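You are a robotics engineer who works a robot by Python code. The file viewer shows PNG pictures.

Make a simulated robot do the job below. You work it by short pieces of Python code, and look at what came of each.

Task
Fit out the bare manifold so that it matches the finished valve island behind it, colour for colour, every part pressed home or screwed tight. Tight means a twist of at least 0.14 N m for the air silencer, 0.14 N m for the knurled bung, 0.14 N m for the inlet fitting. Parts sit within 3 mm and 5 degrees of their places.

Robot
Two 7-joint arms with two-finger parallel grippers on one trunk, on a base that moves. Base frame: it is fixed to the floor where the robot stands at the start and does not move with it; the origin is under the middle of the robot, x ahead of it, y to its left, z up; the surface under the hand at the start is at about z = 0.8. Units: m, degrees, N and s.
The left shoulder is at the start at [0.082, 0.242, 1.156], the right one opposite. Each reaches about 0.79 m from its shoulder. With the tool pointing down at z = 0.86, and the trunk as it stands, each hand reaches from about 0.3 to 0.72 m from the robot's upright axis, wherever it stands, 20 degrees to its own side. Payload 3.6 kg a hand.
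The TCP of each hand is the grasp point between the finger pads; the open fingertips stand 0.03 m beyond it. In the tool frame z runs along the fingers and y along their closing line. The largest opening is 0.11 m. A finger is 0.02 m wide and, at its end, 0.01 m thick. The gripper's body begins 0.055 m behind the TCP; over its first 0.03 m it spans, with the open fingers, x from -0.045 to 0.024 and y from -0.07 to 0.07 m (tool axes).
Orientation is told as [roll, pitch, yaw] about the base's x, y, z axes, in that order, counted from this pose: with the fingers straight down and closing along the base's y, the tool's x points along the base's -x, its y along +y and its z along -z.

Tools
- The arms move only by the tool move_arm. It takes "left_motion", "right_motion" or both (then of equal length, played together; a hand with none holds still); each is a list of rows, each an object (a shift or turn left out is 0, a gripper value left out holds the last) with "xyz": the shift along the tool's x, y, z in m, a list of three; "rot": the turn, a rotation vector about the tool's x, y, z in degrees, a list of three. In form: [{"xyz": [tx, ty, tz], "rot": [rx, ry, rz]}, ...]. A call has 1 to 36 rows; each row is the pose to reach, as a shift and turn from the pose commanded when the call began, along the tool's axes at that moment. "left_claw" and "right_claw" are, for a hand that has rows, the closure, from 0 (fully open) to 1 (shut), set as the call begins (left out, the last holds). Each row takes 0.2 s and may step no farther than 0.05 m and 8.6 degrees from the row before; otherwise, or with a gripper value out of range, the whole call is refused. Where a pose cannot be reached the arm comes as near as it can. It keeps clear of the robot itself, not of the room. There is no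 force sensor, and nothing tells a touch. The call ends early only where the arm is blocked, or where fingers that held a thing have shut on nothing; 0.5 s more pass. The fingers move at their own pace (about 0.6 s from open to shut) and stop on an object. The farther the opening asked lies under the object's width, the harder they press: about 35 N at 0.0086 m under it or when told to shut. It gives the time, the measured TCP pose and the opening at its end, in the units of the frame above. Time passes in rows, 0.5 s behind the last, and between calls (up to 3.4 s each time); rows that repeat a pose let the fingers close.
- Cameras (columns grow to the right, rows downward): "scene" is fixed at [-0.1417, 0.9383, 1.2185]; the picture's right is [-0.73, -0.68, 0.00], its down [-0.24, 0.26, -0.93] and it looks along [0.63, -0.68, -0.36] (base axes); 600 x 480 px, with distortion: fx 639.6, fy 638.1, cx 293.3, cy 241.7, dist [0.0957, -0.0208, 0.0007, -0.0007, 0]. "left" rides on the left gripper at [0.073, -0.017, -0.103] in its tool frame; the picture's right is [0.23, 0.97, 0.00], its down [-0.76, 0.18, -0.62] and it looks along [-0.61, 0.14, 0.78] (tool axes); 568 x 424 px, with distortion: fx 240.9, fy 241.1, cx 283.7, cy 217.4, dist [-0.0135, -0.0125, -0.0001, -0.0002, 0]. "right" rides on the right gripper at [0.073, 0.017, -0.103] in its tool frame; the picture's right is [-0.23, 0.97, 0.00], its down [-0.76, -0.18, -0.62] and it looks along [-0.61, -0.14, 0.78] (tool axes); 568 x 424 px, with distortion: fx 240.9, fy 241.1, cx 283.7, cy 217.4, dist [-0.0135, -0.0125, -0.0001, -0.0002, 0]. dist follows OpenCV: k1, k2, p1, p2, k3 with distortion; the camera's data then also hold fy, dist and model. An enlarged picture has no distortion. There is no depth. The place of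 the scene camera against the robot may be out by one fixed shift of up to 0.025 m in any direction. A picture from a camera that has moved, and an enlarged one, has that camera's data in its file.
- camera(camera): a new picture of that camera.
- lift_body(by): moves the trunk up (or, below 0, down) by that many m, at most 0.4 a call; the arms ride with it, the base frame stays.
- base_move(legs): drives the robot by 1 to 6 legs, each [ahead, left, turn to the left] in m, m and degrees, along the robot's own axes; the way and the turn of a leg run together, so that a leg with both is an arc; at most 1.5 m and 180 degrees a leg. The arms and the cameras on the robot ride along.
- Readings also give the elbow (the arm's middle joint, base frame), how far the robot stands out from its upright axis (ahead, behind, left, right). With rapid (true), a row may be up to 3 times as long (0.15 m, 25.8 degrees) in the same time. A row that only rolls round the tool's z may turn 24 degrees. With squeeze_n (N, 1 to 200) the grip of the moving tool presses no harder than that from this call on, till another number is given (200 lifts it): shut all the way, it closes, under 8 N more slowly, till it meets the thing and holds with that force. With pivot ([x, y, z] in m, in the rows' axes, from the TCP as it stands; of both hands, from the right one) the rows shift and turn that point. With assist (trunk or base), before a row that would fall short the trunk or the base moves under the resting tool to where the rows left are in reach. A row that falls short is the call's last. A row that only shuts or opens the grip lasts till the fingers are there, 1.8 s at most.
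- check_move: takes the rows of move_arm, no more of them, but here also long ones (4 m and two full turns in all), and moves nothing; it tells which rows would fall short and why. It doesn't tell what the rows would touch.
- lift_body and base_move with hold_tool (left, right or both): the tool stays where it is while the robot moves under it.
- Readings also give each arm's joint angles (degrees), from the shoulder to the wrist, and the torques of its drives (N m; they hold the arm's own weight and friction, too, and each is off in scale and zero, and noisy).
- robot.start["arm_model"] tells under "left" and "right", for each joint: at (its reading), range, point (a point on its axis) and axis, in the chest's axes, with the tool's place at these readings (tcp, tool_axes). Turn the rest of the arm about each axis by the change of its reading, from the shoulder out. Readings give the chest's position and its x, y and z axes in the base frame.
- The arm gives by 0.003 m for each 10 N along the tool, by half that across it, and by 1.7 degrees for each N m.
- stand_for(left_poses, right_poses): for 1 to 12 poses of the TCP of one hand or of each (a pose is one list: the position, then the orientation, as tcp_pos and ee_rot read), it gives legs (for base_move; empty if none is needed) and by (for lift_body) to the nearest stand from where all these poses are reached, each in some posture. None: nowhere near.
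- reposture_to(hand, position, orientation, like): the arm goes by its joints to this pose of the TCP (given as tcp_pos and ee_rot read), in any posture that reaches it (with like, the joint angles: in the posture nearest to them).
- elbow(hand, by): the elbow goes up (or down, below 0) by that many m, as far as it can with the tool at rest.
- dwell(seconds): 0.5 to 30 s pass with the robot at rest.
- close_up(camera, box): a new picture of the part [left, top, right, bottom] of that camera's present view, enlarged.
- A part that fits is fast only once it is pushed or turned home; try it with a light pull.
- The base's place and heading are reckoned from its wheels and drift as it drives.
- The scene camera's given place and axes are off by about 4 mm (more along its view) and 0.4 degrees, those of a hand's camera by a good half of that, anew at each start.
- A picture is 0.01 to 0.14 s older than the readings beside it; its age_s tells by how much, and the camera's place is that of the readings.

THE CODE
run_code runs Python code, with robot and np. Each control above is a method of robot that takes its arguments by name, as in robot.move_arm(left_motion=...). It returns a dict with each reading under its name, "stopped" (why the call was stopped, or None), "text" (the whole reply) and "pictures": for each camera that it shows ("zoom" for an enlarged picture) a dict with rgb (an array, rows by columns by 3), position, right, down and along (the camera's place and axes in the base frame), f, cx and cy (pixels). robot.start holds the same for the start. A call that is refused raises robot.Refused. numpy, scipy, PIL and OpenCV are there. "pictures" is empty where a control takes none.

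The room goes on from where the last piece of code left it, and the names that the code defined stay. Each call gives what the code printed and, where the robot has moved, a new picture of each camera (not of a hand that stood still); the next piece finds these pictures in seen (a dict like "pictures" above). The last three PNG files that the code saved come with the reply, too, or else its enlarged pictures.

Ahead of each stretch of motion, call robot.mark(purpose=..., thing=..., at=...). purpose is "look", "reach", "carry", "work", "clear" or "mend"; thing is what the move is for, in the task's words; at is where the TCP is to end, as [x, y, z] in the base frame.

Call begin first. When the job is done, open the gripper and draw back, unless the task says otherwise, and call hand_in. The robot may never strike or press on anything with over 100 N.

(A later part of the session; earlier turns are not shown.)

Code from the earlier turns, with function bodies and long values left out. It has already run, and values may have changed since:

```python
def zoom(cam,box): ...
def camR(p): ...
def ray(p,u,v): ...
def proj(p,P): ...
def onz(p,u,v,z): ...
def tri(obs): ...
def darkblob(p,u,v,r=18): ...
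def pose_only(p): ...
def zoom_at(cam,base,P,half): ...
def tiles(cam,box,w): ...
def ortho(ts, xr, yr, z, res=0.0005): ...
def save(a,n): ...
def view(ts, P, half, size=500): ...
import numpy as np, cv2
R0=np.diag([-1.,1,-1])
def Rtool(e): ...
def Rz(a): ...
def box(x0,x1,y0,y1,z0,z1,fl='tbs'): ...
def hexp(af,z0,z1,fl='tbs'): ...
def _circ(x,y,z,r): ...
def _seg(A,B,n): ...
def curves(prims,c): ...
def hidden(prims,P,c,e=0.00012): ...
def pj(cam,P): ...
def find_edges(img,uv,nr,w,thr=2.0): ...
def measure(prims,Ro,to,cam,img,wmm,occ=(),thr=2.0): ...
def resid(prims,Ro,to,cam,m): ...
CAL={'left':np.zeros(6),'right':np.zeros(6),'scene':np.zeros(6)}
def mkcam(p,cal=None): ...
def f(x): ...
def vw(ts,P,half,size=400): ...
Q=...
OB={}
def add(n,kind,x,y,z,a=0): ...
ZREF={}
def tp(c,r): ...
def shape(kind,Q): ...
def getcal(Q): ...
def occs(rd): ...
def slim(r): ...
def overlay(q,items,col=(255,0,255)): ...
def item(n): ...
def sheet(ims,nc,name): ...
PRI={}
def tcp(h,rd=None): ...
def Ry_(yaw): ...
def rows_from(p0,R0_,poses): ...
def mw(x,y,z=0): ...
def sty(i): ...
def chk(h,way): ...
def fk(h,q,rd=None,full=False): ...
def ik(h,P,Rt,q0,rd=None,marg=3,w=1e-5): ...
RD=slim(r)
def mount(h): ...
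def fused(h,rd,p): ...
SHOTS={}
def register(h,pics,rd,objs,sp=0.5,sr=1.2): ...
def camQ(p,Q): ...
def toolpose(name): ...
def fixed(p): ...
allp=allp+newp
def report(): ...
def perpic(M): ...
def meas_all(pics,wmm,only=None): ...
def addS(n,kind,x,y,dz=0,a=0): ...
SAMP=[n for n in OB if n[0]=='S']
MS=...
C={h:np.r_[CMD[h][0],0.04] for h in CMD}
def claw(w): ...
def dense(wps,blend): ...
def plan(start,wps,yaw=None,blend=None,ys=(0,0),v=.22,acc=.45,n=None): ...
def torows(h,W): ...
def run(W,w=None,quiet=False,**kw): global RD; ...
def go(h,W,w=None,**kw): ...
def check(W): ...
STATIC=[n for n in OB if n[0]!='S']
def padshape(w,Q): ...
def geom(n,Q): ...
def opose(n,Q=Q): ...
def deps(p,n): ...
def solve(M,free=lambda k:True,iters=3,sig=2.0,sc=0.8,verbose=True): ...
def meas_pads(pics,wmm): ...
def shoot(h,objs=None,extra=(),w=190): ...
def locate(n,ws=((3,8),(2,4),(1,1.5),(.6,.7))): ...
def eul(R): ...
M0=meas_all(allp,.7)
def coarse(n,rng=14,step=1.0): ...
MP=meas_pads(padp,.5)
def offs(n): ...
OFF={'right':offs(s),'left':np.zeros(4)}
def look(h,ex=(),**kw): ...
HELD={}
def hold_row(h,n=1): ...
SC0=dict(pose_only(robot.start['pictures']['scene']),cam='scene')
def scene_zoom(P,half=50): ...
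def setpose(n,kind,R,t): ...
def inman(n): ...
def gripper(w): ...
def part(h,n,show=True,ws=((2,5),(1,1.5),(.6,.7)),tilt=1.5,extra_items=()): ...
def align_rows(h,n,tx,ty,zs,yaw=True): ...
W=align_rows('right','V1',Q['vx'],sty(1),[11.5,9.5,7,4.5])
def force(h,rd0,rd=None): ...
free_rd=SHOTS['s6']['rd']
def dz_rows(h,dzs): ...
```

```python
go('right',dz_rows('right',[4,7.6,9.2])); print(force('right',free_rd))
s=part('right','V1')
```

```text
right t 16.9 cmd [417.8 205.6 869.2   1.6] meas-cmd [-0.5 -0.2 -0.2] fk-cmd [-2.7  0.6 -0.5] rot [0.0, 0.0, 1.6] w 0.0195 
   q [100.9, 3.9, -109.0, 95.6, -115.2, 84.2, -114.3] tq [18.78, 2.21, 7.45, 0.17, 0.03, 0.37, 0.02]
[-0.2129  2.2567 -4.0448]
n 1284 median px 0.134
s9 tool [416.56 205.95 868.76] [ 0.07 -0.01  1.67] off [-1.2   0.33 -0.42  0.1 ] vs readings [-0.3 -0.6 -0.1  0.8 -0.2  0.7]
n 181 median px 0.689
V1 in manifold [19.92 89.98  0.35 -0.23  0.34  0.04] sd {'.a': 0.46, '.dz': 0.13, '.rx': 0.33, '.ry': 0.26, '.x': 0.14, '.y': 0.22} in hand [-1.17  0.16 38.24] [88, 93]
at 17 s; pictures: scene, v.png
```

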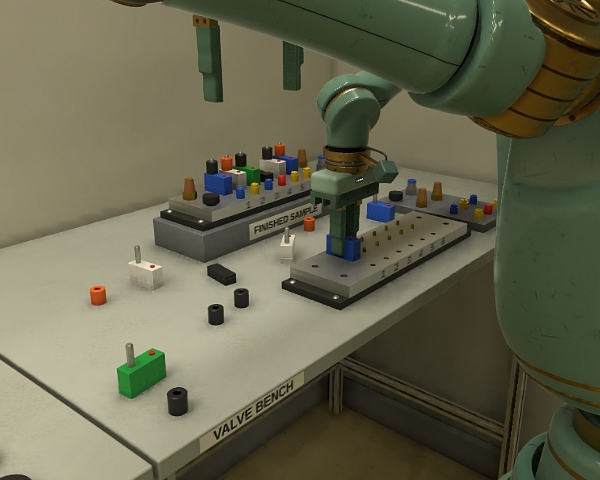

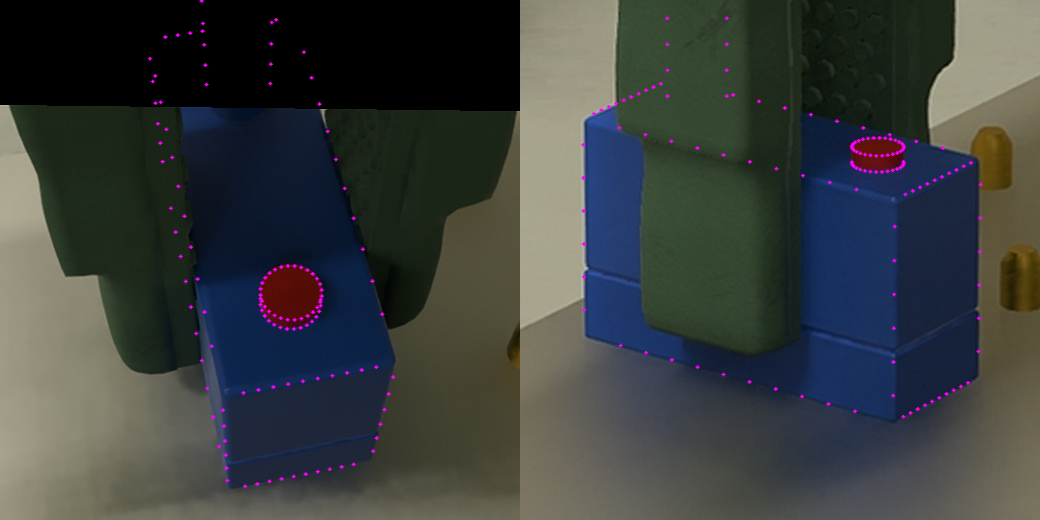

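```python
PLACED={}
def place(n,kind,x,y,dz,a=0):
    PLACED[n]=(kind,x,y,dz,a); Rm,_=opose('man'); setpose(n,kind,Rm@Rz(a),mw(x,y,dz))
    if n not in STATIC: STATIC.append(n)
GS=['s4','s5','s6']
def refit():
    sd=solve(M0+MP+[m for s in GS for m in SHOTS[s]['M'] if m[1] not in PLACED],sc=.7,iters=2)
    for n,v in PLACED.items(): place(n,*v)
    print({k:round(Q[k],2) for k in('man.x','man.y','man.a','zm','zt','pw','pdl','ptip','px')},CAL['left']*1e3,CAL['right']*1e3)
    for s in GS: print(s,SHOTS[s]['h'],SHOTS[s]['cmd'].round(3),'off',(offs(s)*[1e3,1e3,1e3,1]).round(2),'tilt',eul(toolpose(s)[1])[:2].round(2),np.array([Q[f'{s}:{i}'] for i in range(6)]).round(1))
place('V1','valve',Q['vx'],sty(1),.25); refit()
def arc(h,t,yaw,zc,up=None,down=None,ys=None,bh=.05,v=.22,n=None,mid=()):
    c=C[h]; up=(zc-c[2])*.5 if up is None else up; down=(zc-t[2])*.5 if down is None else down
    return plan(c,[(c[0],c[1],zc),*mid,(t[0],t[1],zc),t[:3]],yaw=yaw,blend=[(zc-c[2]-up,bh)]+[(.1,.1)]*len(mid)+[(bh,zc-t[2]-down)],ys=ys or (up+.01,down+.005),v=v,n=n)
o=offs('s5'); g=opose('vBB')[1]+[0,0,.0385]
W=arc('right',g-o[:3],Q['vBB.a']-o[3],.945,up=.045,down=.045); print(W)
robot.mark(purpose='clear',thing='blue valve',at=list(C['right'][:3]+[0,0,.06]))
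go('right',hold_row('right'),.036)
robot.mark(purpose='reach',thing='second blue valve',at=list(g))
go('right',W)
s=look('right'); P,R=toolpose(s); print((opose('vBB')[1]-P)@R*1e3)
```

```text
n 27816 median px 0.188
{'man.x': np.float64(400.41), 'man.y': np.float64(115.91), 'man.a': np.float64(1.6), 'zm': np.float64(830.25), 'zt': np.float64(800.49), 'pw': np.float64(19.72), 'pdl': np.float64(1.59), 'ptip': np.float64(30.01), 'px': np.float64(0.1)} [0.4419 1.0644 4.5007 2.7639 3.014  4.5826] [-1.0443  2.4659  0.544   0.3575 -0.0291 -2.2308]
s4 right [   0.515    0.016    0.912 -154.28 ] off [-1.47 -2.08  0.84 -0.1 ] tilt [-0.25 -0.11] [ 0.1 -0.4 -0.4  0.3  0.4  0.4]
s5 right [   0.521    0.013    0.839 -154.314] off [-1.18 -0.58 -0.19 -0.06] tilt [-0.27 -0.15] [ 0.2 -0.8  0.1 -0.2  0.7  0.5]
s6 right [0.419 0.207 0.88  1.652] off [-0.7   0.55  1.22  0.08] tilt [-0.12  0.29] [-0.7  0.  -0.2  0.4 -0.5 -0.1]
[[ 0.4178  0.2056  0.8775  1.5694]
 [ 0.4178  0.2056  0.9026  1.5694]
 [ 0.423   0.1935  0.9377  1.6566]
 [ 0.4393  0.1555  0.945   1.9397]
 [ 0.4561  0.1166  0.945   2.3077]
 [ 0.4729  0.0776  0.945   2.7235]
 [ 0.4897  0.0387  0.945   3.15  ]
 [ 0.5064 -0.0003  0.945   3.5501]
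 [ 0.5214 -0.035   0.9295  3.8864]
 [ 0.5262 -0.0461  0.8918  4.1126]
 [ 0.5263 -0.0463  0.8626  4.1237]
 [ 0.5263 -0.0463  0.845   4.1237]
 [ 0.5263 -0.0463  0.8392  4.1237]]
right t 17.6 cmd [417.8 205.6 869.2   1.6] meas-cmd [0.5 0.7 0.2] fk-cmd [-2.1 -0.1  1.6] rot [0.0, 0.0, 1.6] w 0.0364 
   q [101.1, 4.0, -108.9, 95.6, -115.0, 84.3, -114.5] tq [16.22, 0.49, 6.63, 0.02, 0.15, 0.03, 0.0]
right t 20.6 cmd [526.3 -46.3 839.2   4.1] meas-cmd [-0.6 -2.2 -0.1] fk-cmd [-0.8 -1.5  0.6] rot [0.0, 0.1, 4.1] w 0.0364 
   q [101.7, 36.6, -116.4, 90.6, -110.3, 76.4, -152.2] tq [17.68, 1.12, 6.41, 0.1, 0.0, -0.07, 0.08]
n 608 median px 0.233
s10 tool [526.46 -47.47 839.28] [-0.14  0.01  4.16] off [ 0.2  -1.18  0.1   0.04] vs readings [ 1.  -0.   0.3 -1.1 -0.1  0.4]
[ 1.3197  0.7929 38.7835]
at 21 s; pictures: scene, right, 284_zoom.png, 285_zoom.png, 286_zoom.png
```

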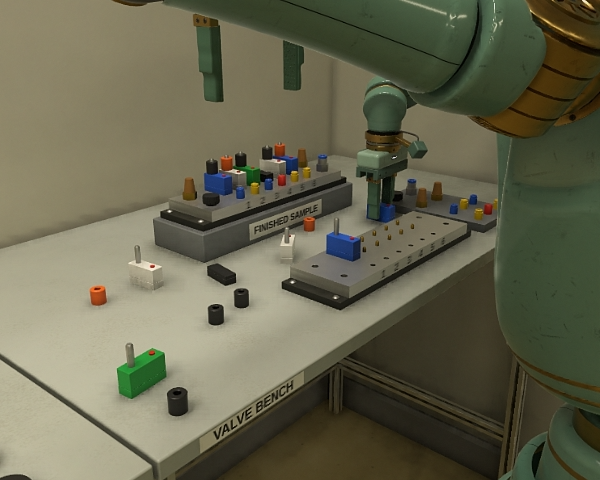

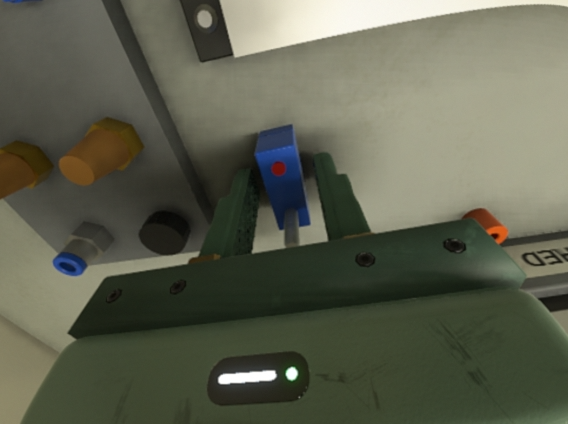

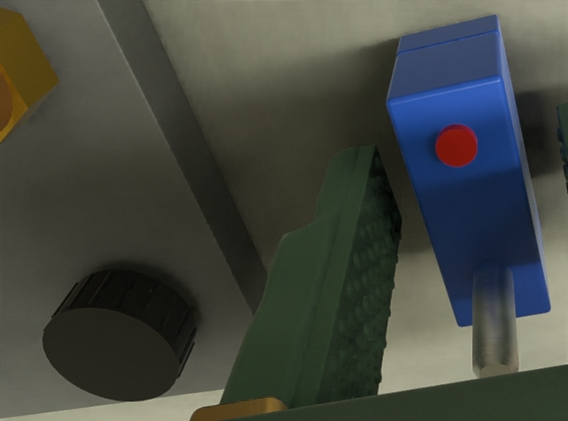

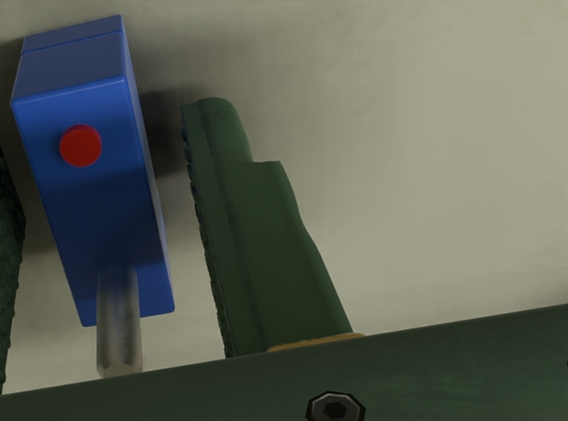

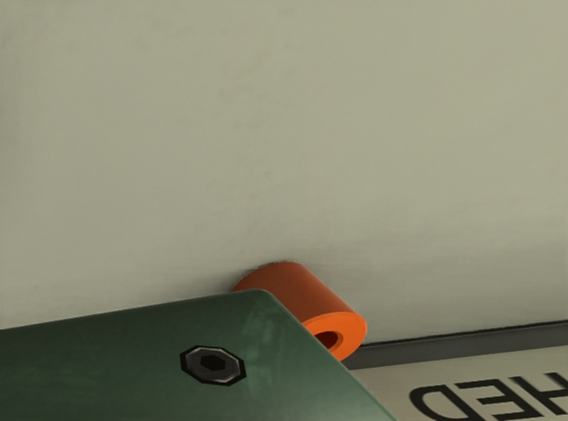

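```python
FREE={}
def near_off(h,P):
    L=[s for s in GS if SHOTS[s]['h']==h]
    if not L: return np.zeros(4)
    w=np.array([1/(np.linalg.norm(SHOTS[s]['cmd'][:3]-P[:3])**2+.04**2)**1.5 for s in L]); return (np.array([offs(s) for s in L])*w[:,None]).sum(0)/w.sum()
def carry(h,s,src,n,thing,tx,ty,hover,zc,yaw,up=.025,down=.012,home=0,mid=(),kind=None,**kw):
    P,R=toolpose(s); Ro,to=opose(src); th=R.T@(to-P); th[1]=0.0002*(h=='right'); Rh=R.T@Ro
    HELD[h]=(kind or OB[src],Rh,th); t=mw(tx,ty,hover)-Ry_(yaw)@th; o=near_off(h,t)
    W=arc(h,t-o[:3],yaw-o[3],zc,up=up,down=down,mid=mid)
    robot.mark(purpose='carry',thing=thing,at=list(t-[0,0,(hover-home)*1e-3]))
    go(h,np.vstack([hold_row(h),W]),0.,**kw); STATIC.remove(src); FREE[h]=RD
    s=part(h,n); GS.append(s); FREE[h+'off']=OFF[h].copy(); print('target',round(tx,2),round(ty,2)); return s
GS.append(s)
s=carry('right',s,'vBB','V6','second blue valve',Q['vx'],sty(6),13,.905,Q['man.a'],up=.035,down=.006)
```

```text
right t 23.0 cmd [425.3  27.6 881.6   1.6] meas-cmd [-1.  -0.5  1.5] fk-cmd [-2.8 -0.   1.3] rot [-0.3, 0.0, 1.7] w 0.0193 
   q [106.8, 35.1, -114.5, 116.2, -117.6, 82.2, -124.7] tq [15.73, 1.14, 6.7, 0.53, 0.02, -0.05, 0.06]
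n 1889 median px 0.151
s11 tool [423.94  28.01 882.81] [-0.26  0.07  1.81] off [-1.32  0.43  1.18  0.16] vs readings [-0.4  0.7 -1.1  0.5  1.4  0.9]
n 192 median px 0.468
V6 in manifold [ 19.36 -88.41  13.8    0.14   0.14  -0.05] sd {'.a': 0.39, '.dz': 0.12, '.rx': 0.32, '.ry': 0.24, '.x': 0.13, '.y': 0.2} in hand [ 1.66  0.29 38.76] [91, 101]
target 20.0 -90.0
at 23 s; pictures: scene, right, v.png
```

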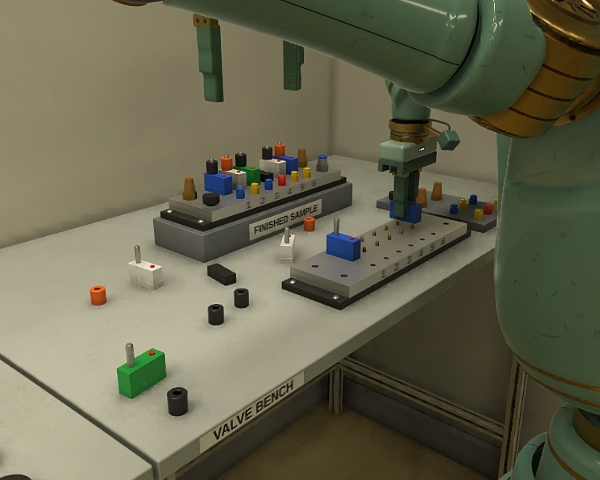

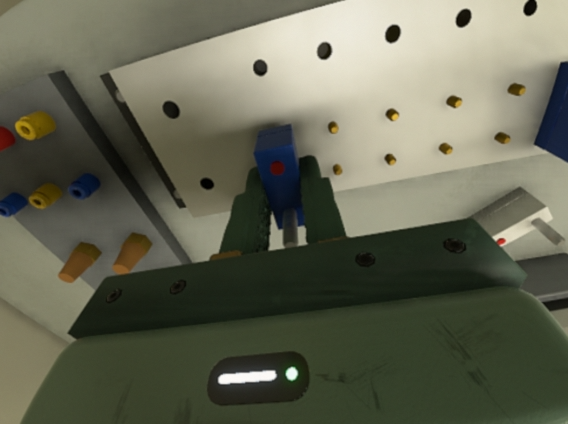

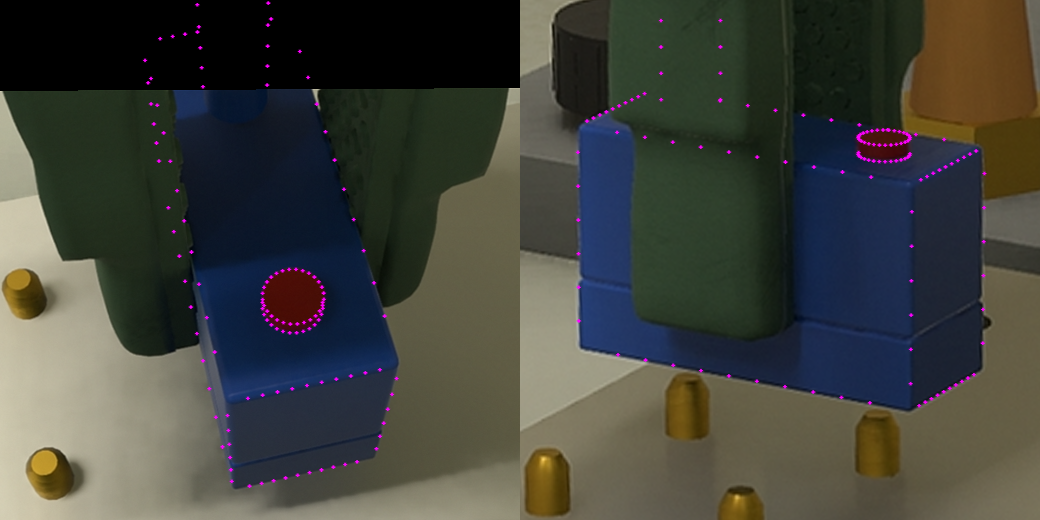

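```python
def press(h,n,thing,tx,ty,zs,home=.25,pull=1.6,tol=.5):
    kind=HELD[h][0]; W=align_rows(h,n,tx,ty,zs,yaw=kind in('valve','plate'))
    robot.mark(purpose='work',thing=thing,at=list(W[-1][:3]+[0,0,(home-zs[-1])*1e-3]))
    go(h,W,quiet=True); print('force',force(h,FREE[h]).round(1)); s=part(h,n); m=inman(n)
    if abs(m[2]-home)>tol: print('NOT HOME'); return False
    d=(OFF[h][2]-FREE[h+'off'][2])*1e3
    go(h,dz_rows(h,[d/2,d,d+pull]),quiet=True); print('pull force',force(h,FREE[h]).round(1)); s=part(h,n); m2=inman(n)
    ok=abs(m2[2]-m[2])<.35; print('holds' if ok else 'MOVED',round(m2[2]-m[2],2))
    if ok: place(n,kind,tx,ty,home)
    return ok
ZV=[11.5,9.5,7,4,1,-2,-5,-7.5]
press('right','V6','second blue valve',Q['vx'],sty(6),ZV)
```

```text
force [-4.  -2.3 20.8]
n 1715 median px 0.145
s12 tool [424.63  26.52 869.44] [-0.16  0.11  1.83] off [-1.31  0.51  9.12  0.32] vs readings [-0.4  0.4 -0.3  0.9 -0.3 -1.3]
n 183 median px 0.62
V6 in manifold [ 19.92 -89.98   0.34  -0.29   0.3    0.06] sd {'.a': 0.42, '.dz': 0.15, '.rx': 0.33, '.ry': 0.29, '.x': 0.15, '.y': 0.21} in hand [ 1.71  0.17 38.86] [91, 92]
pull force [-2.9  1.5 -1.5]
n 1715 median px 0.147
s13 tool [424.64  26.49 869.45] [-0.13  0.12  1.83] off [-1.3   0.48 -0.41  0.32] vs readings [-0.4  0.3 -0.3  0.3 -0.2 -1.3]
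n 188 median px 0.51
V6 in manifold [ 19.96 -89.95   0.38  -0.18   0.31   0.04] sd {'.a': 0.42, '.dz': 0.13, '.rx': 0.32, '.ry': 0.26, '.x': 0.14, '.y': 0.21} in hand [ 1.68  0.2  38.83] [91, 97]
holds 0.04
at 26 s; pictures: scene, right, v.png
```

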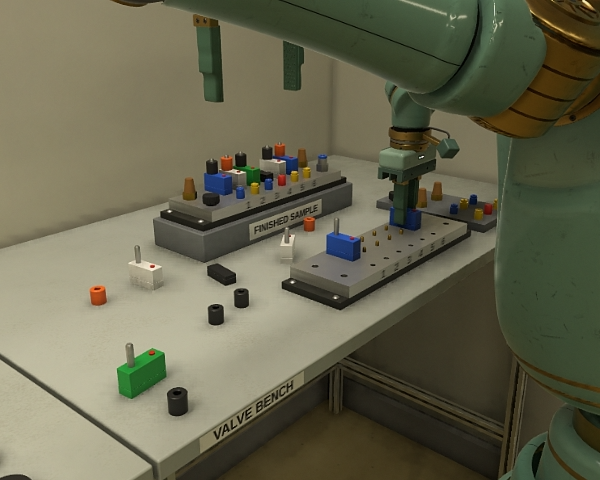

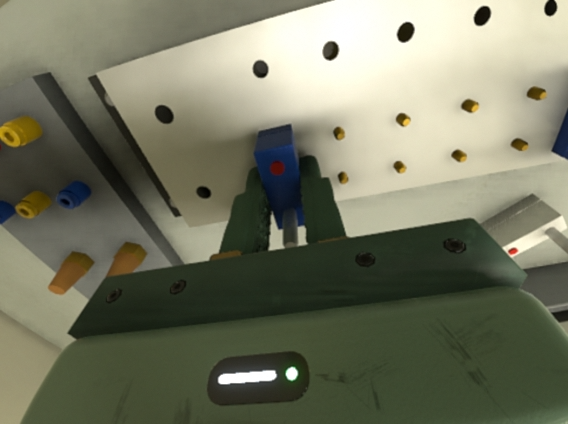

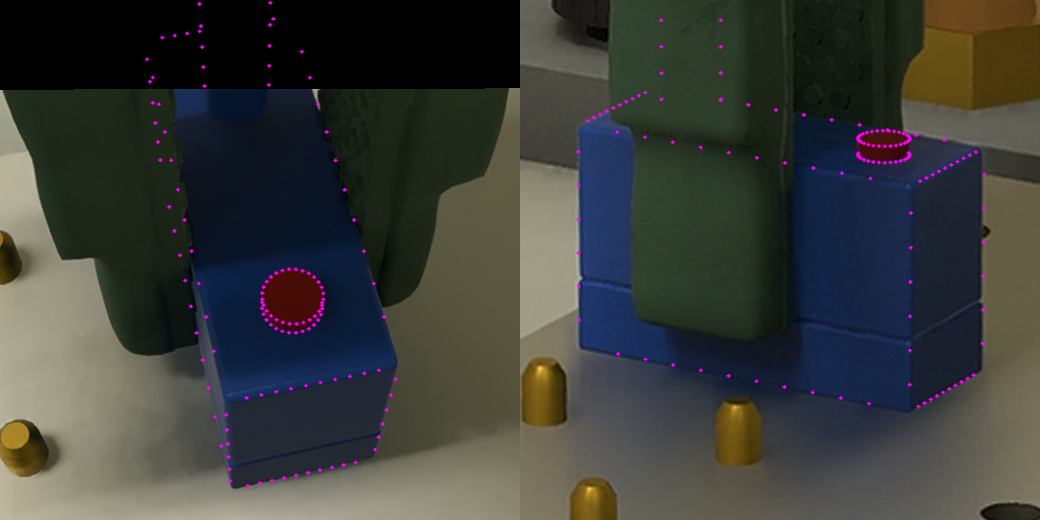

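```python
def look(h,ex=(),items=(),**kw):
    s=shoot(h,[n for n in STATIC if n not in ex],**kw); locate(s); P,R=toolpose(s); OFF[h]=offs(s)
    print(s,'tool',(P*1e3).round(2),eul(R).round(2),'off',(OFF[h]*[1e3,1e3,1e3,1]).round(2),'vs readings',np.array([Q[f'{s}:{i}'] for i in range(6)]).round(1))
    for n in items: print(n,'in tool frame',((opose(n)[1]-P)@R*1e3).round(2))
    save(overlay(vw(SHOTS[s]['pics'],P+R@[0,0,.035],.05,420),[geom('pad@'+s,Q)]+[item(n) for n in items]),'v.png'); return s
g=opose('fY2')[1]+[0,0,.10]
W=arc('right',g,Q['man.a'],.945,up=.045,down=.005)
robot.mark(purpose='clear',thing='second blue valve',at=list(g))
go('right',np.vstack([hold_row('right'),W]),.028)
g=opose('plate')[1]+[0,0,.034]
W=plan(C['left'],[(g[0],g[1],.95),(g[0],g[1],.868)],yaw=Q['plate.a'],blend=[(.12,.07)],ys=(0,.01))
print(check({'left':W}))
robot.mark(purpose='reach',thing='blanking plate',at=list(g))
go('left',W,.036); s=look('left',items=['plate'])
```

```text
right t 28.1 cmd [ 367.4 -135.   916.1    1.6] meas-cmd [ 0.4 -0.1  0.4] fk-cmd [-0.1 -1.4  1.1] rot [0.0, 0.2, 1.6] w 0.028 
   q [120.1, 70.8, -123.8, 132.1, -121.1, 89.2, -147.8] tq [10.86, -1.84, 5.89, 0.69, 0.01, 0.04, 0.09]
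every row is in reach
left t 31.3 cmd [542.7 348.4 868.   -8.9] meas-cmd [-1.5 -0.6  0.4] fk-cmd [-1.1 -1.6  0.6] rot [0.0, -0.1, -8.9] w 0.0363 
   q [86.5, 34.4, -87.7, 87.9, 110.4, -101.4, 76.3] tq [12.05, 0.47, 8.64, 0.65, 0.07, -0.02, 0.02]
n 768 median px 0.403
s14 tool [541.23 348.17 868.42] [-0.02 -0.17 -8.97] off [-1.46 -0.21  0.42 -0.09] vs readings [-0.   0.4 -0.  -1.6 -0.3 -0.3]
plate in tool frame [-1.21  0.46 67.93]
at 31 s; pictures: scene, right, left, v.png
```

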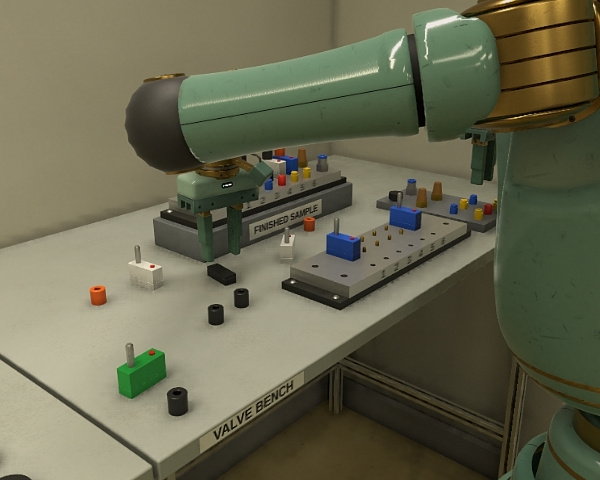

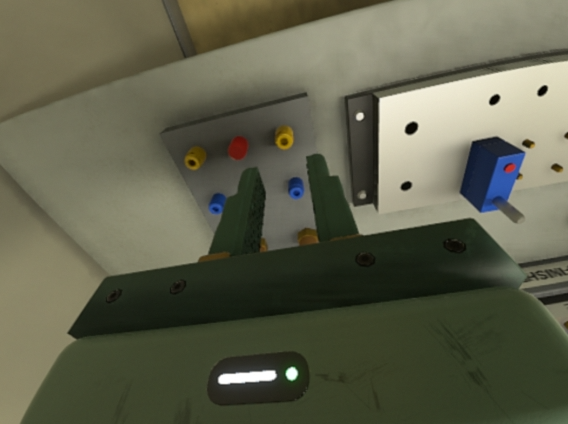

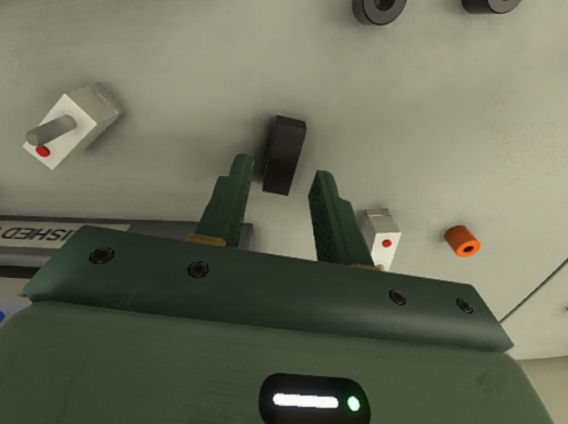

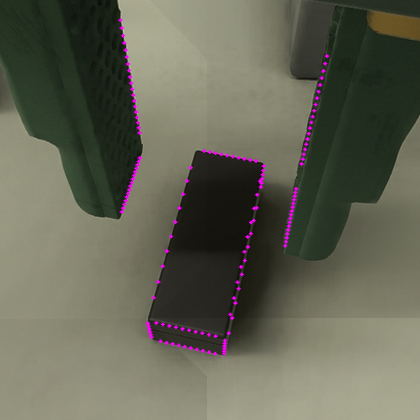

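```python
GS.append(s); MP+=meas_pads(SHOTS[s]['pics'],.5)
t=g-OFF['left'][:3]
go('left',plan(C['left'],[t],yaw=Q['plate.a']-OFF['left'][3]))
s=look('left',items=['plate']); GS.append(s)
assert abs(toolpose(s)[0][2]-g[2])<.0015
s=carry('left',s,'plate','V4','blanking plate',Q['vx'],sty(4),13,.94,Q['man.a'],up=.045,down=.02)
```

```text
left t 32.5 cmd [544.2 348.6 834.1  -8.8] meas-cmd [ 0.  -2.2 -0.3] fk-cmd [-1.3 -1.5  1.1] rot [0.0, 0.0, -9.0] w 0.0363 
   q [82.7, 33.2, -87.8, 85.0, 105.9, -97.8, 73.5] tq [11.45, 0.1, 8.6, 0.49, -0.02, 0.05, -0.03]
n 467 median px 0.611
s15 tool [542.21 347.83 835.02] [-0.02 -0.09 -8.98] off [-1.94 -0.75  0.94 -0.19] vs readings [-0.9  1.6  0.8 -1.3 -0.9  0.8]
plate in tool frame [-0.33  0.63 34.52]
left t 36.0 cmd [422.3  98.9 877.1   1.7] meas-cmd [-1.2 -0.2 -0.2] fk-cmd [-2.4 -1.   0. ] rot [0.0, -0.2, 1.5] w 0.0188 
   q [92.9, 0.4, -98.6, 89.4, 112.5, -97.5, 121.4] tq [11.05, -0.56, 8.78, 0.28, 0.05, -0.03, -0.02]
n 1682 median px 0.204
s16 tool [420.64  98.77 877.06] [-0.13 -0.21  1.54] off [-1.63 -0.17 -0.03 -0.2 ] vs readings [-0.4  0.3  0.2 -2.3  0.1  0.9]
n 86 median px 0.451
V4 in manifold [ 19.84 -17.81  12.97   0.5   -0.16  -0.43] sd {'.a': 0.51, '.dz': 0.18, '.rx': 0.73, '.ry': 0.44, '.x': 0.14, '.y': 0.23} in hand [ 0.02 -0.04 33.84] [42, 44]
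target 20.0 -18.0
at 36 s; pictures: scene, left, v.png
```

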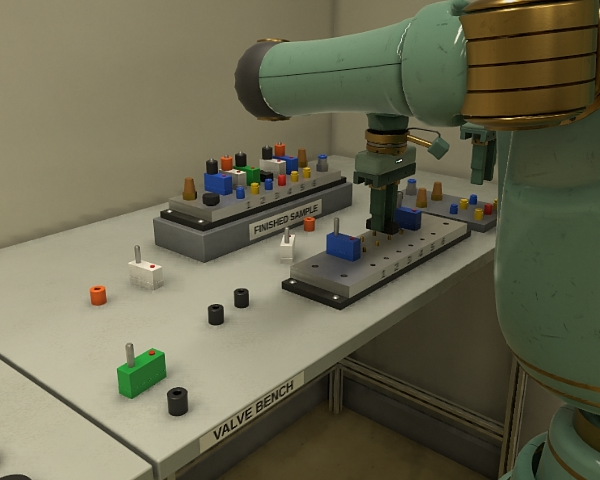

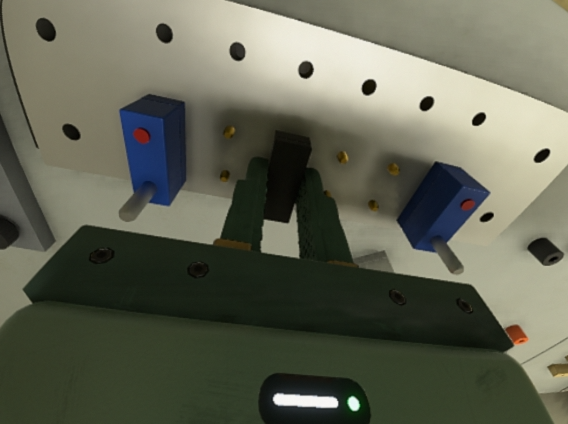

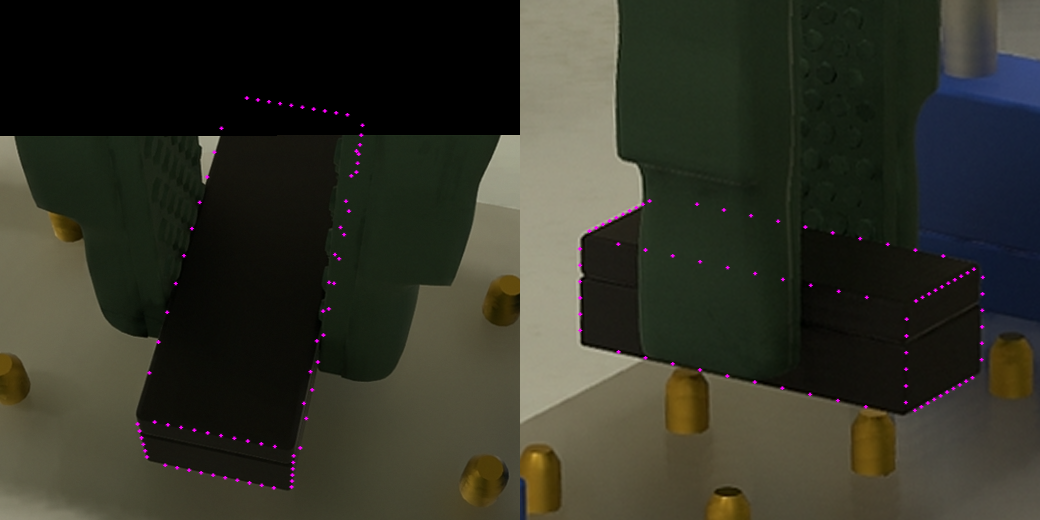

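```python
Q['V4.a']=Q['man.a']+.15
press('left','V4','blanking plate',Q['vx'],sty(4),ZV,home=.15)
```

```text
force [-1.   3.4 18.9]
n 1464 median px 0.206
s17 tool [420.76  98.54 864.44] [-0.03 -0.17  1.5 ] off [-1.67 -0.22  7.82 -0.09] vs readings [-0.   0.2  0.1 -1.4  0.1  0.4]
n 69 median px 0.477
V4 in manifold [ 20.01 -17.97   0.32   0.36   0.06  -0.76] sd {'.a': 0.53, '.dz': 0.23, '.rx': 0.86, '.ry': 0.5, '.x': 0.16, '.y': 0.26} in hand [-0.05 -0.02 33.87] [42, 27]
pull force [-1.5  2.4 -7.8]
n 1461 median px 0.206
s18 tool [420.83  98.49 864.45] [ 0.05 -0.07  1.5 ] off [-1.61 -0.27 -1.62 -0.08] vs readings [-0.6  1.   0.7 -1.2  0.5 -0.1]
n 76 median px 0.537
V4 in manifold [ 19.99 -17.93   0.38   0.4    0.36  -0.56] sd {'.a': 0.53, '.dz': 0.21, '.rx': 0.83, '.ry': 0.49, '.x': 0.15, '.y': 0.26} in hand [-0.03  0.02 33.82] [42, 34]
holds 0.06
at 39 s; pictures: scene, left, v.png
```

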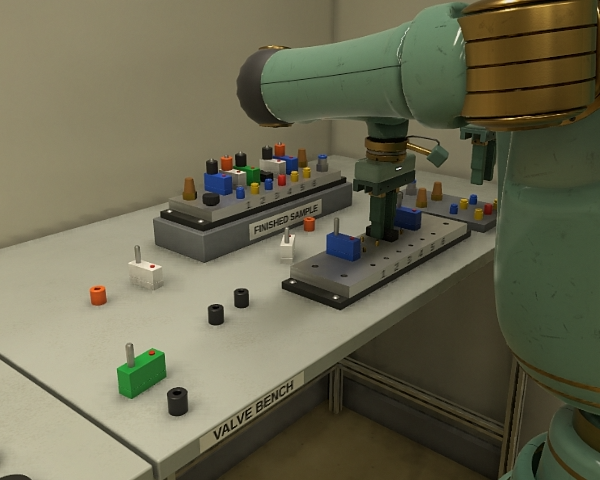

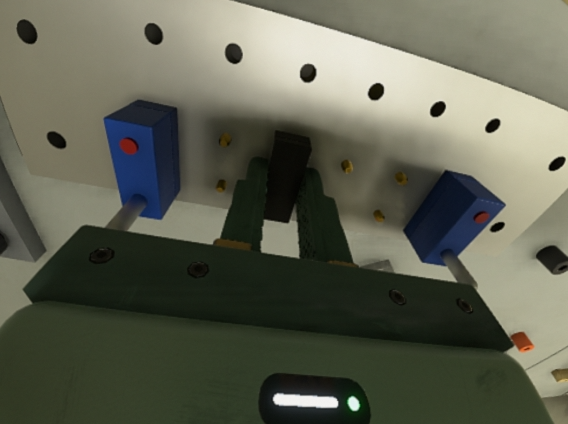

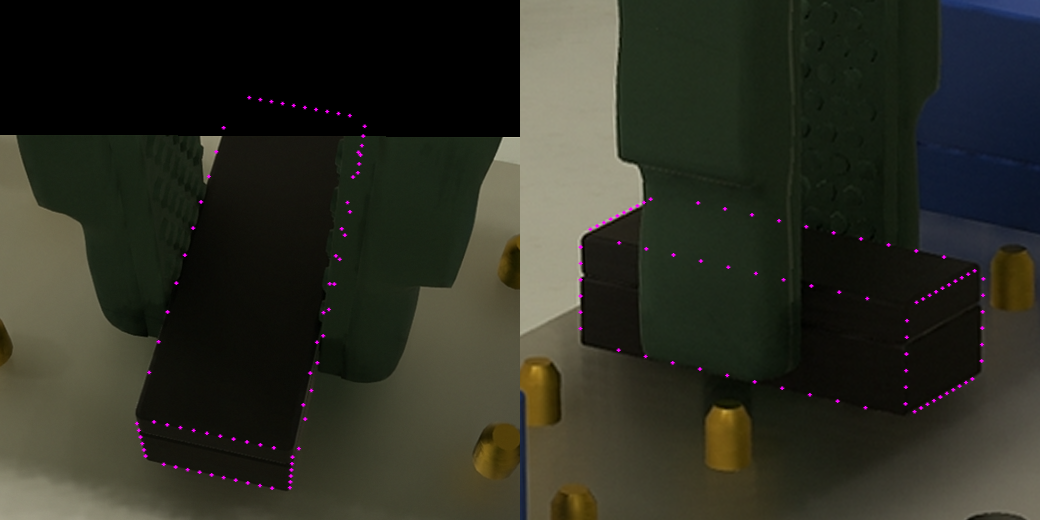

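```python
refit()
def fetch(h,prev,src,thing,gz,yaw,zc,wrel,wopen=None,up=.045,down=.045,mid=(),gx=0):
    g=opose(src)[1]+[0,0,gz]+Rz(yaw)@[gx,0,0]; o=near_off(h,g)
    W=arc(h,g-o[:3],yaw-o[3],zc,up=up,down=down,mid=mid)
    tx=check({h:W[:36]}); assert tx.startswith('every'),tx
    if wopen is None:
        robot.mark(purpose='clear',thing=prev,at=[*C[h][:2],zc]); go(h,hold_row(h),wrel,quiet=True)
        robot.mark(purpose='reach',thing=thing,at=list(g)); go(h,W)
    else:
        k=int(np.argmax(W[:,2]>=C[h][2]+up))+1
        robot.mark(purpose='clear',thing=prev,at=list(W[k-1][:3])); go(h,np.vstack([hold_row(h),W[:k]]),wrel,quiet=True)
        robot.mark(purpose='reach',thing=thing,at=list(g)); go(h,W[k:],wopen)
    s=look(h,items=[src]); GS.append(s); P,R=toolpose(s); e=(opose(src)[1]-P)@R-[gx,0,gz]
    assert np.abs(e).max()<.0025,e
    return s
s=fetch('left','blanking plate','vWB','white valve',.040,Q['vWB.a'],.95,.032,up=.05)
s=carry('left',s,'vWB','V5','white valve',Q['vx'],sty(5),13,.955,Q['man.a'],up=.04,down=.045)
```

```text
n 32781 median px 0.189
{'man.x': np.float64(400.47), 'man.y': np.float64(115.73), 'man.a': np.float64(1.53), 'zm': np.float64(830.17), 'zt': np.float64(800.44), 'pw': np.float64(19.73), 'pdl': np.float64(1.5), 'ptip': np.float64(30.01), 'px': np.float64(0.1)} [0.6757 1.1112 4.5181 2.7494 1.5827 4.5705] [-0.9185  2.4851  0.7195  0.6277 -0.7691 -1.6114]
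s4 right [   0.515    0.016    0.912 -154.28 ] off [-1.45 -2.33  0.91 -0.11] tilt [-0.24 -0.12] [ 0.1 -0.7 -0.3  0.   0.5  0.2]
s5 right [   0.521    0.013    0.839 -154.314] off [-1.17 -0.85 -0.13 -0.07] tilt [-0.26 -0.15] [ 0.3 -1.1  0.1 -0.3  0.7  0.3]
s6 right [0.419 0.207 0.88  1.652] off [-0.63  0.33  1.29  0.06] tilt [-0.11  0.28] [-0.6 -0.2 -0.2  0.6 -0.7 -0.4]
s10 right [ 0.526 -0.046  0.839  4.124] off [-0.05 -1.53  0.16  0.02] tilt [-0.13  0.01] [ 0.7 -0.4  0.3 -1.  -0.2  0.2]
s11 right [0.425 0.028 0.882 1.649] off [-1.47  0.21  1.25  0.15] tilt [-0.25  0.05] [-0.5  0.5 -1.1  0.7  1.1  0.6]
s14 left [ 0.543  0.348  0.868 -8.881] off [-1.17 -0.62  0.32 -0.1 ] tilt [ 0.04 -0.16] [ 0.3  0.  -0.1 -0.6 -0.2 -0.6]
s15 left [ 0.544  0.349  0.834 -8.794] off [-1.65 -1.17  0.84 -0.2 ] tilt [ 0.02 -0.07] [-0.6  1.1  0.7 -0.5 -0.6  0.5]
s16 left [0.422 0.099 0.877 1.738] off [-1.63 -0.46 -0.13 -0.22] tilt [-0.06 -0.2 ] [-0.4  0.   0.1 -1.2  0.4  0.6]
left t 42.8 cmd [614.8 436.6 839.9   7.1] meas-cmd [-0.1 -1.4 -1.4] fk-cmd [ 0.6 -0.8 -2. ] rot [0.1, 0.3, 7.1] w 0.0322 
   q [84.4, 31.4, -85.4, 60.0, 109.5, -96.6, 65.3] tq [12.76, 1.11, 7.4, 0.51, 0.0, 0.04, -0.01]
n 446 median px 0.355
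s19 tool [615.12 435.53 838.5 ] [0.18 0.24 7.04] off [ 0.32 -1.06 -1.36 -0.09] vs readings [ 0.8  0.4 -0.2  0.2 -0.1 -0.5]
vWB in tool frame [ 1.55  0.24 38.07]
left t 47.2 cmd [425.1  62.8 881.4   1.8] meas-cmd [ 0.4 -2.  -0.3] fk-cmd [-1.4 -1.4  0.2] rot [-0.1, 0.1, 1.7] w 0.0192 
   q [92.7, -6.6, -97.8, 80.2, 114.2, -98.3, 119.5] tq [10.63, -0.74, 8.78, 0.09, 0.08, 0.0, -0.02]
n 1509 median px 0.153
s20 tool [425.7   61.47 881.66] [-0.06  0.02  1.68] off [ 0.61 -1.33  0.3  -0.07] vs readings [ 0.3  0.5 -0.1  0.4 -0.8 -0.7]
n 184 median px 0.564
V5 in manifold [ 22.33 -55.06  13.2    0.23  -0.41   0.04] sd {'.a': 0.53, '.dz': 0.12, '.rx': 0.35, '.ry': 0.24, '.x': 0.13, '.y': 0.26} in hand [ 1.43 -0.1  38.3 ] [86, 98]
target 20.0 -54.0
at 47 s; pictures: scene, left, v.png
```

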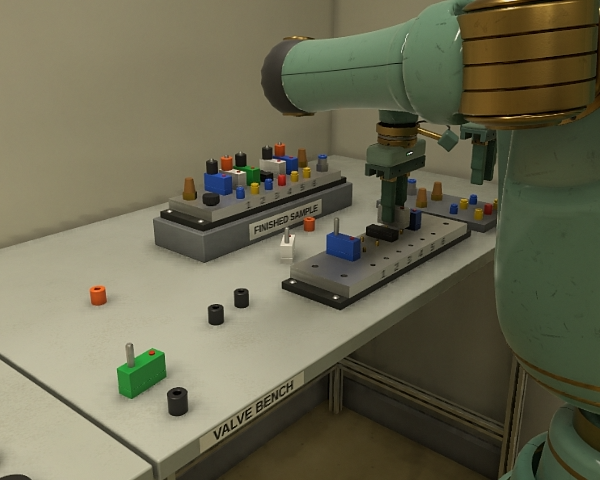

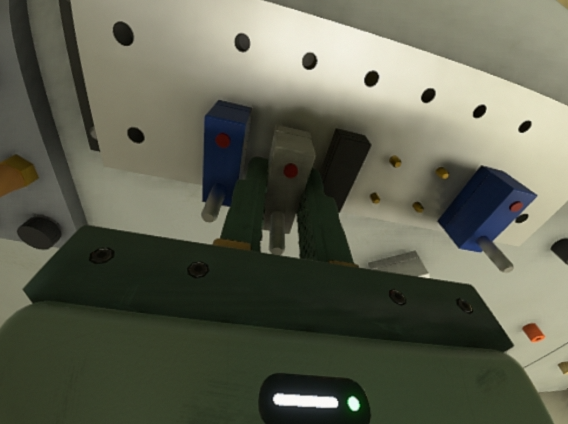

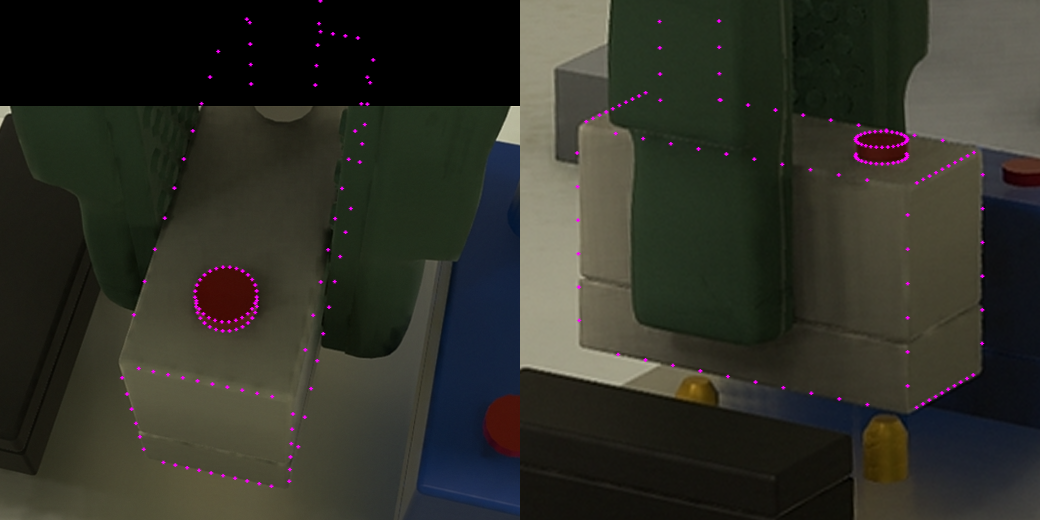

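```python
press('left','V5','white valve',Q['vx'],sty(5),[12,10.5,8.5,6.5,4,1,-2,-5,-7.5])
```

```text
force [ 3.  -0.4 17.2]
n 1303 median px 0.155
s21 tool [423.13  62.44 868.95] [-0.11 -0.04  1.69] off [ 0.39 -1.36  8.28  0.17] vs readings [-0.2  0.   0.1  1.3 -0.2 -1.1]
n 165 median px 0.551
V5 in manifold [ 19.94 -54.11   0.54   0.21  -0.52  -0.31] sd {'.a': 0.51, '.dz': 0.15, '.rx': 0.32, '.ry': 0.28, '.x': 0.14, '.y': 0.23} in hand [ 1.31 -0.16 38.24] [90, 75]
pull force [ 3.4 -2.  -4.4]
n 1303 median px 0.16
s22 tool [423.11  62.45 868.97] [-0.09 -0.05  1.72] off [ 0.37 -1.35 -1.28  0.19] vs readings [-0.1  0.   0.1  0.2 -0.3 -1.8]
n 170 median px 0.527
V5 in manifold [ 19.91 -54.08   0.58   0.29  -0.48  -0.32] sd {'.a': 0.51, '.dz': 0.15, '.rx': 0.34, '.ry': 0.27, '.x': 0.14, '.y': 0.24} in hand [ 1.32 -0.14 38.22] [89, 81]
holds 0.04
at 50 s; pictures: scene, left, v.png
```

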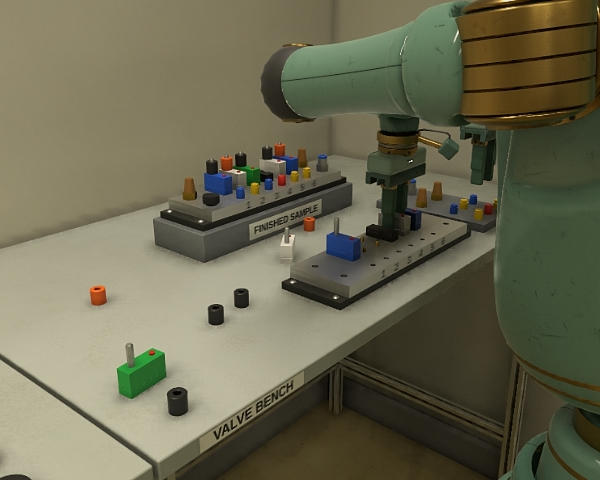

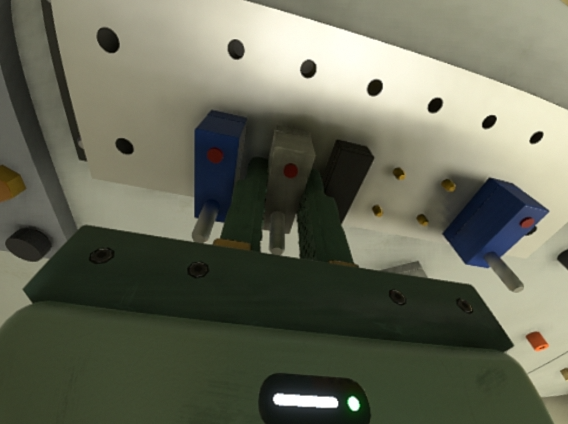

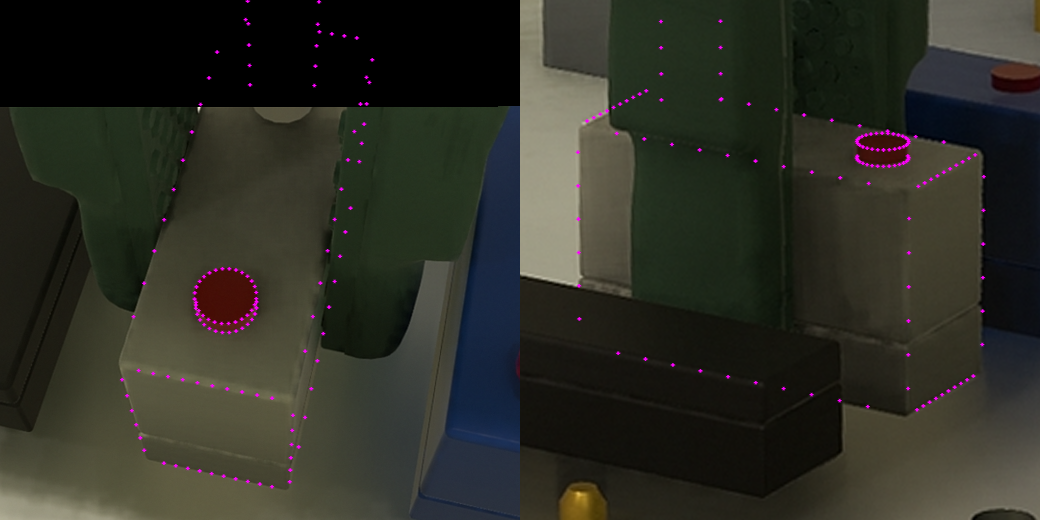

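```python
def fit_sample():
    global MS
    c=np.array([400.47,115.73])+Rz(1.53-1.67)[:2,:2]@(np.array([672.1,126.6])-[397.07,118.59])*150/147.46
    Q['zs']=Q['zm']+50
    def aS(n,x,y,dz=0):
        Q[n+'.x'],Q[n+'.y']=c+Rz(1.53)[:2,:2]@[x,y]; Q[n+'.a']=1.53; Q[n+'.dz']=dz
    aS('Sman',0,0)
    for i in range(1,7):
        aS(f'Sv{i}',20,sty(i)); aS(f'Sf{i}',-36,sty(i))
        if i!=4: aS(f'Sc{i}',34,sty(i),32)
    aS('SsL',27,150);aS('SsR',27,-150);aS('Sb',-27,150);aS('Si',-27,-150)
    sp=[dict(p,objs=SAMP) for p in allp]
    for w,sc in ((1.5,1.5),(1,0.8),(0.7,0.6)):
        MS=meas_all(sp,w); solve(MS,free=lambda k:k[0]=='S',sc=sc,verbose=False)
    Rs,ts=opose('Sman'); print(ts,Q['Sman.a'])
    print([(n,float(((opose(n)[1]-ts)[2]*1e3).round(2))) for n in SAMP])
fit_sample()
def heights(names,show=True):
    ims=[]
    for n in names:
        z=scene_zoom(opose(n)[1]+[0,0,.015]); z['objs']=STATIC; d0=Q[n+'.dz']
        for w,sc in ((1.5,2),(.6,.6)):
            M=meas_all([z],w,only=[n]); sd=solve(M,free=lambda k:k==n+'.dz',sc=sc,verbose=False)
        print(n,round(Q[n+'.dz'],2),len(M[0][2]['idx']),end='; '); Q[n+'.dz']=d0; ims.append(z['rgb'])
    if show: sheet(ims,min(len(ims),2),'v.png')
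heights(['V1','V4'])
```

```text
[0.6803 0.1232 0.8802] 1.564268997201147
[('Sman', 0.0), ('Sv1', 0.21), ('Sc1', 32.28), ('Sf1', -0.24), ('Sv2', 0.22), ('Sc2', 32.31), ('Sf2', -0.25), ('Sv3', 0.23), ('Sc3', 32.38), ('Sf3', -0.22), ('Sv4', 0.19), ('Sf4', -0.08), ('Sv5', 0.3), ('Sc5', 32.41), ('Sf5', -0.15), ('Sv6', 0.27), ('Sc6', 32.36), ('Sf6', -0.11), ('SsL', -0.16), ('SsR', -0.15), ('Sb', -0.23), ('Si', -0.19)]
V1 0.27 139; V4 0.24 46;
at 50 s; pictures: v.png
```

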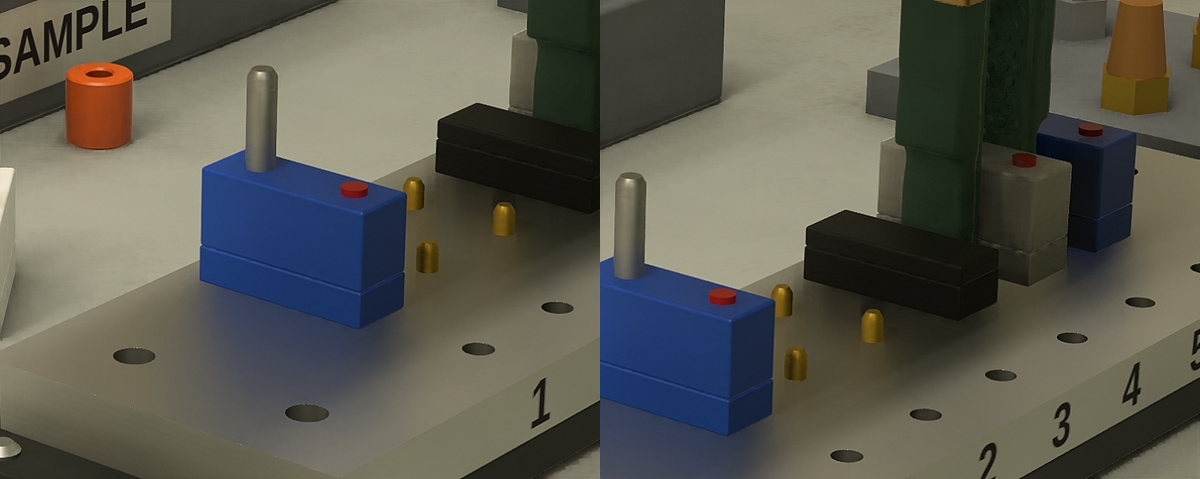

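```python
def fetch(h,prev,src,thing,gz,yaw,zc,wrel,wopen=None,up=.045,down=.045,mid=(),gx=0,tol=.0028):
    g=opose(src)[1]+[0,0,gz]+Rz(yaw)@[gx,0,0]; o=near_off(h,g); t=g-o[:3]
    if wopen is None:
        W=arc(h,t,yaw-o[3],zc,up=up,down=down,mid=mid)
        tx=check({h:W}); assert tx.startswith('every'),tx
        robot.mark(purpose='clear',thing=prev,at=[*C[h][:2],zc]); go(h,hold_row(h),wrel,quiet=True)
        robot.mark(purpose='reach',thing=thing,at=list(g)); go(h,W)
    else:
        c1=C[h]+[0,0,up,0]; W1=plan(C[h],[c1[:3]])
        W2=plan(c1,[(c1[0],c1[1],zc),*mid,(t[0],t[1],zc),t],yaw=yaw-o[3],blend=[(1,.05)]+[(.1,.1)]*len(mid)+[(.05,zc-t[2]-down)],ys=(.01,down+.005))
        tx=check({h:np.vstack([W1[-1:],W2])}); assert tx.startswith('every'),tx
        robot.mark(purpose='clear',thing=prev,at=list(c1[:3])); go(h,np.vstack([hold_row(h),W1]),wrel,quiet=True)
        robot.mark(purpose='reach',thing=thing,at=list(g)); go(h,W2,wopen)
    s=look(h,items=[src]); GS.append(s); P,R=toolpose(s); e=(opose(src)[1]-P)@R-[gx,0,gz]
    assert np.abs(e).max()<tol,e
    return s
heights(['V5','V6'],False)
s=fetch('left','white valve','vG','green valve',.040,Q['vG.a'],.95,.025,.034,up=.058)
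s=carry('left',s,'vG','V3','green valve',Q['vx'],sty(3),13,.955,Q['man.a'],up=.04,down=.045)
```

```text
V5 0.27 70; V6 0.54 86; left t 55.6 cmd [391.9 598.7 840.6  98.2] meas-cmd [-1.2 -1.  -0.4] fk-cmd [-1.3  0.1  0.8] rot [-0.1, 0.1, 98.1] w 0.0345 
   q [97.5, 82.2, -111.4, 112.3, 103.1, -80.5, 153.1] tq [6.03, 0.59, 8.04, 0.54, -0.02, 0.03, 0.0]
n 376 median px 0.363
s23 tool [391.83 598.58 840.5 ] [-0.04  0.05 98.1 ] off [-0.04 -0.16 -0.06 -0.1 ] vs readings [ 1.1  0.8 -0.2  0.4  0.7 -0.5]
vG in tool frame [ 0.64  0.84 40.07]
left t 60.1 cmd [421.8 134.9 883.3   1.7] meas-cmd [-0.6 -1.5  1.1] fk-cmd [-1.5 -1.9  1. ] rot [-0.1, 0.1, 1.9] w 0.019 
   q [94.4, 6.9, -98.8, 96.3, 113.0, -97.3, 121.9] tq [10.69, -0.45, 8.57, 0.23, -0.01, 0.06, 0.06]
n 1712 median px 0.296
s24 tool [420.72 133.78 884.84] [-0.07 -0.02  1.82] off [-1.04 -1.15  1.57  0.1 ] vs readings [-0.2 -0.3 -0.1  0.3 -0.9 -0.9]
n 184 median px 0.608
V3 in manifold [20.09 17.44 14.7   0.54 -0.23  0.02] sd {'.a': 0.53, '.dz': 0.11, '.rx': 0.34, '.ry': 0.25, '.x': 0.13, '.y': 0.25} in hand [ 0.65 -0.01 39.97] [86, 98]
target 20.0 18.0
at 60 s; pictures: scene, left, v.png
```

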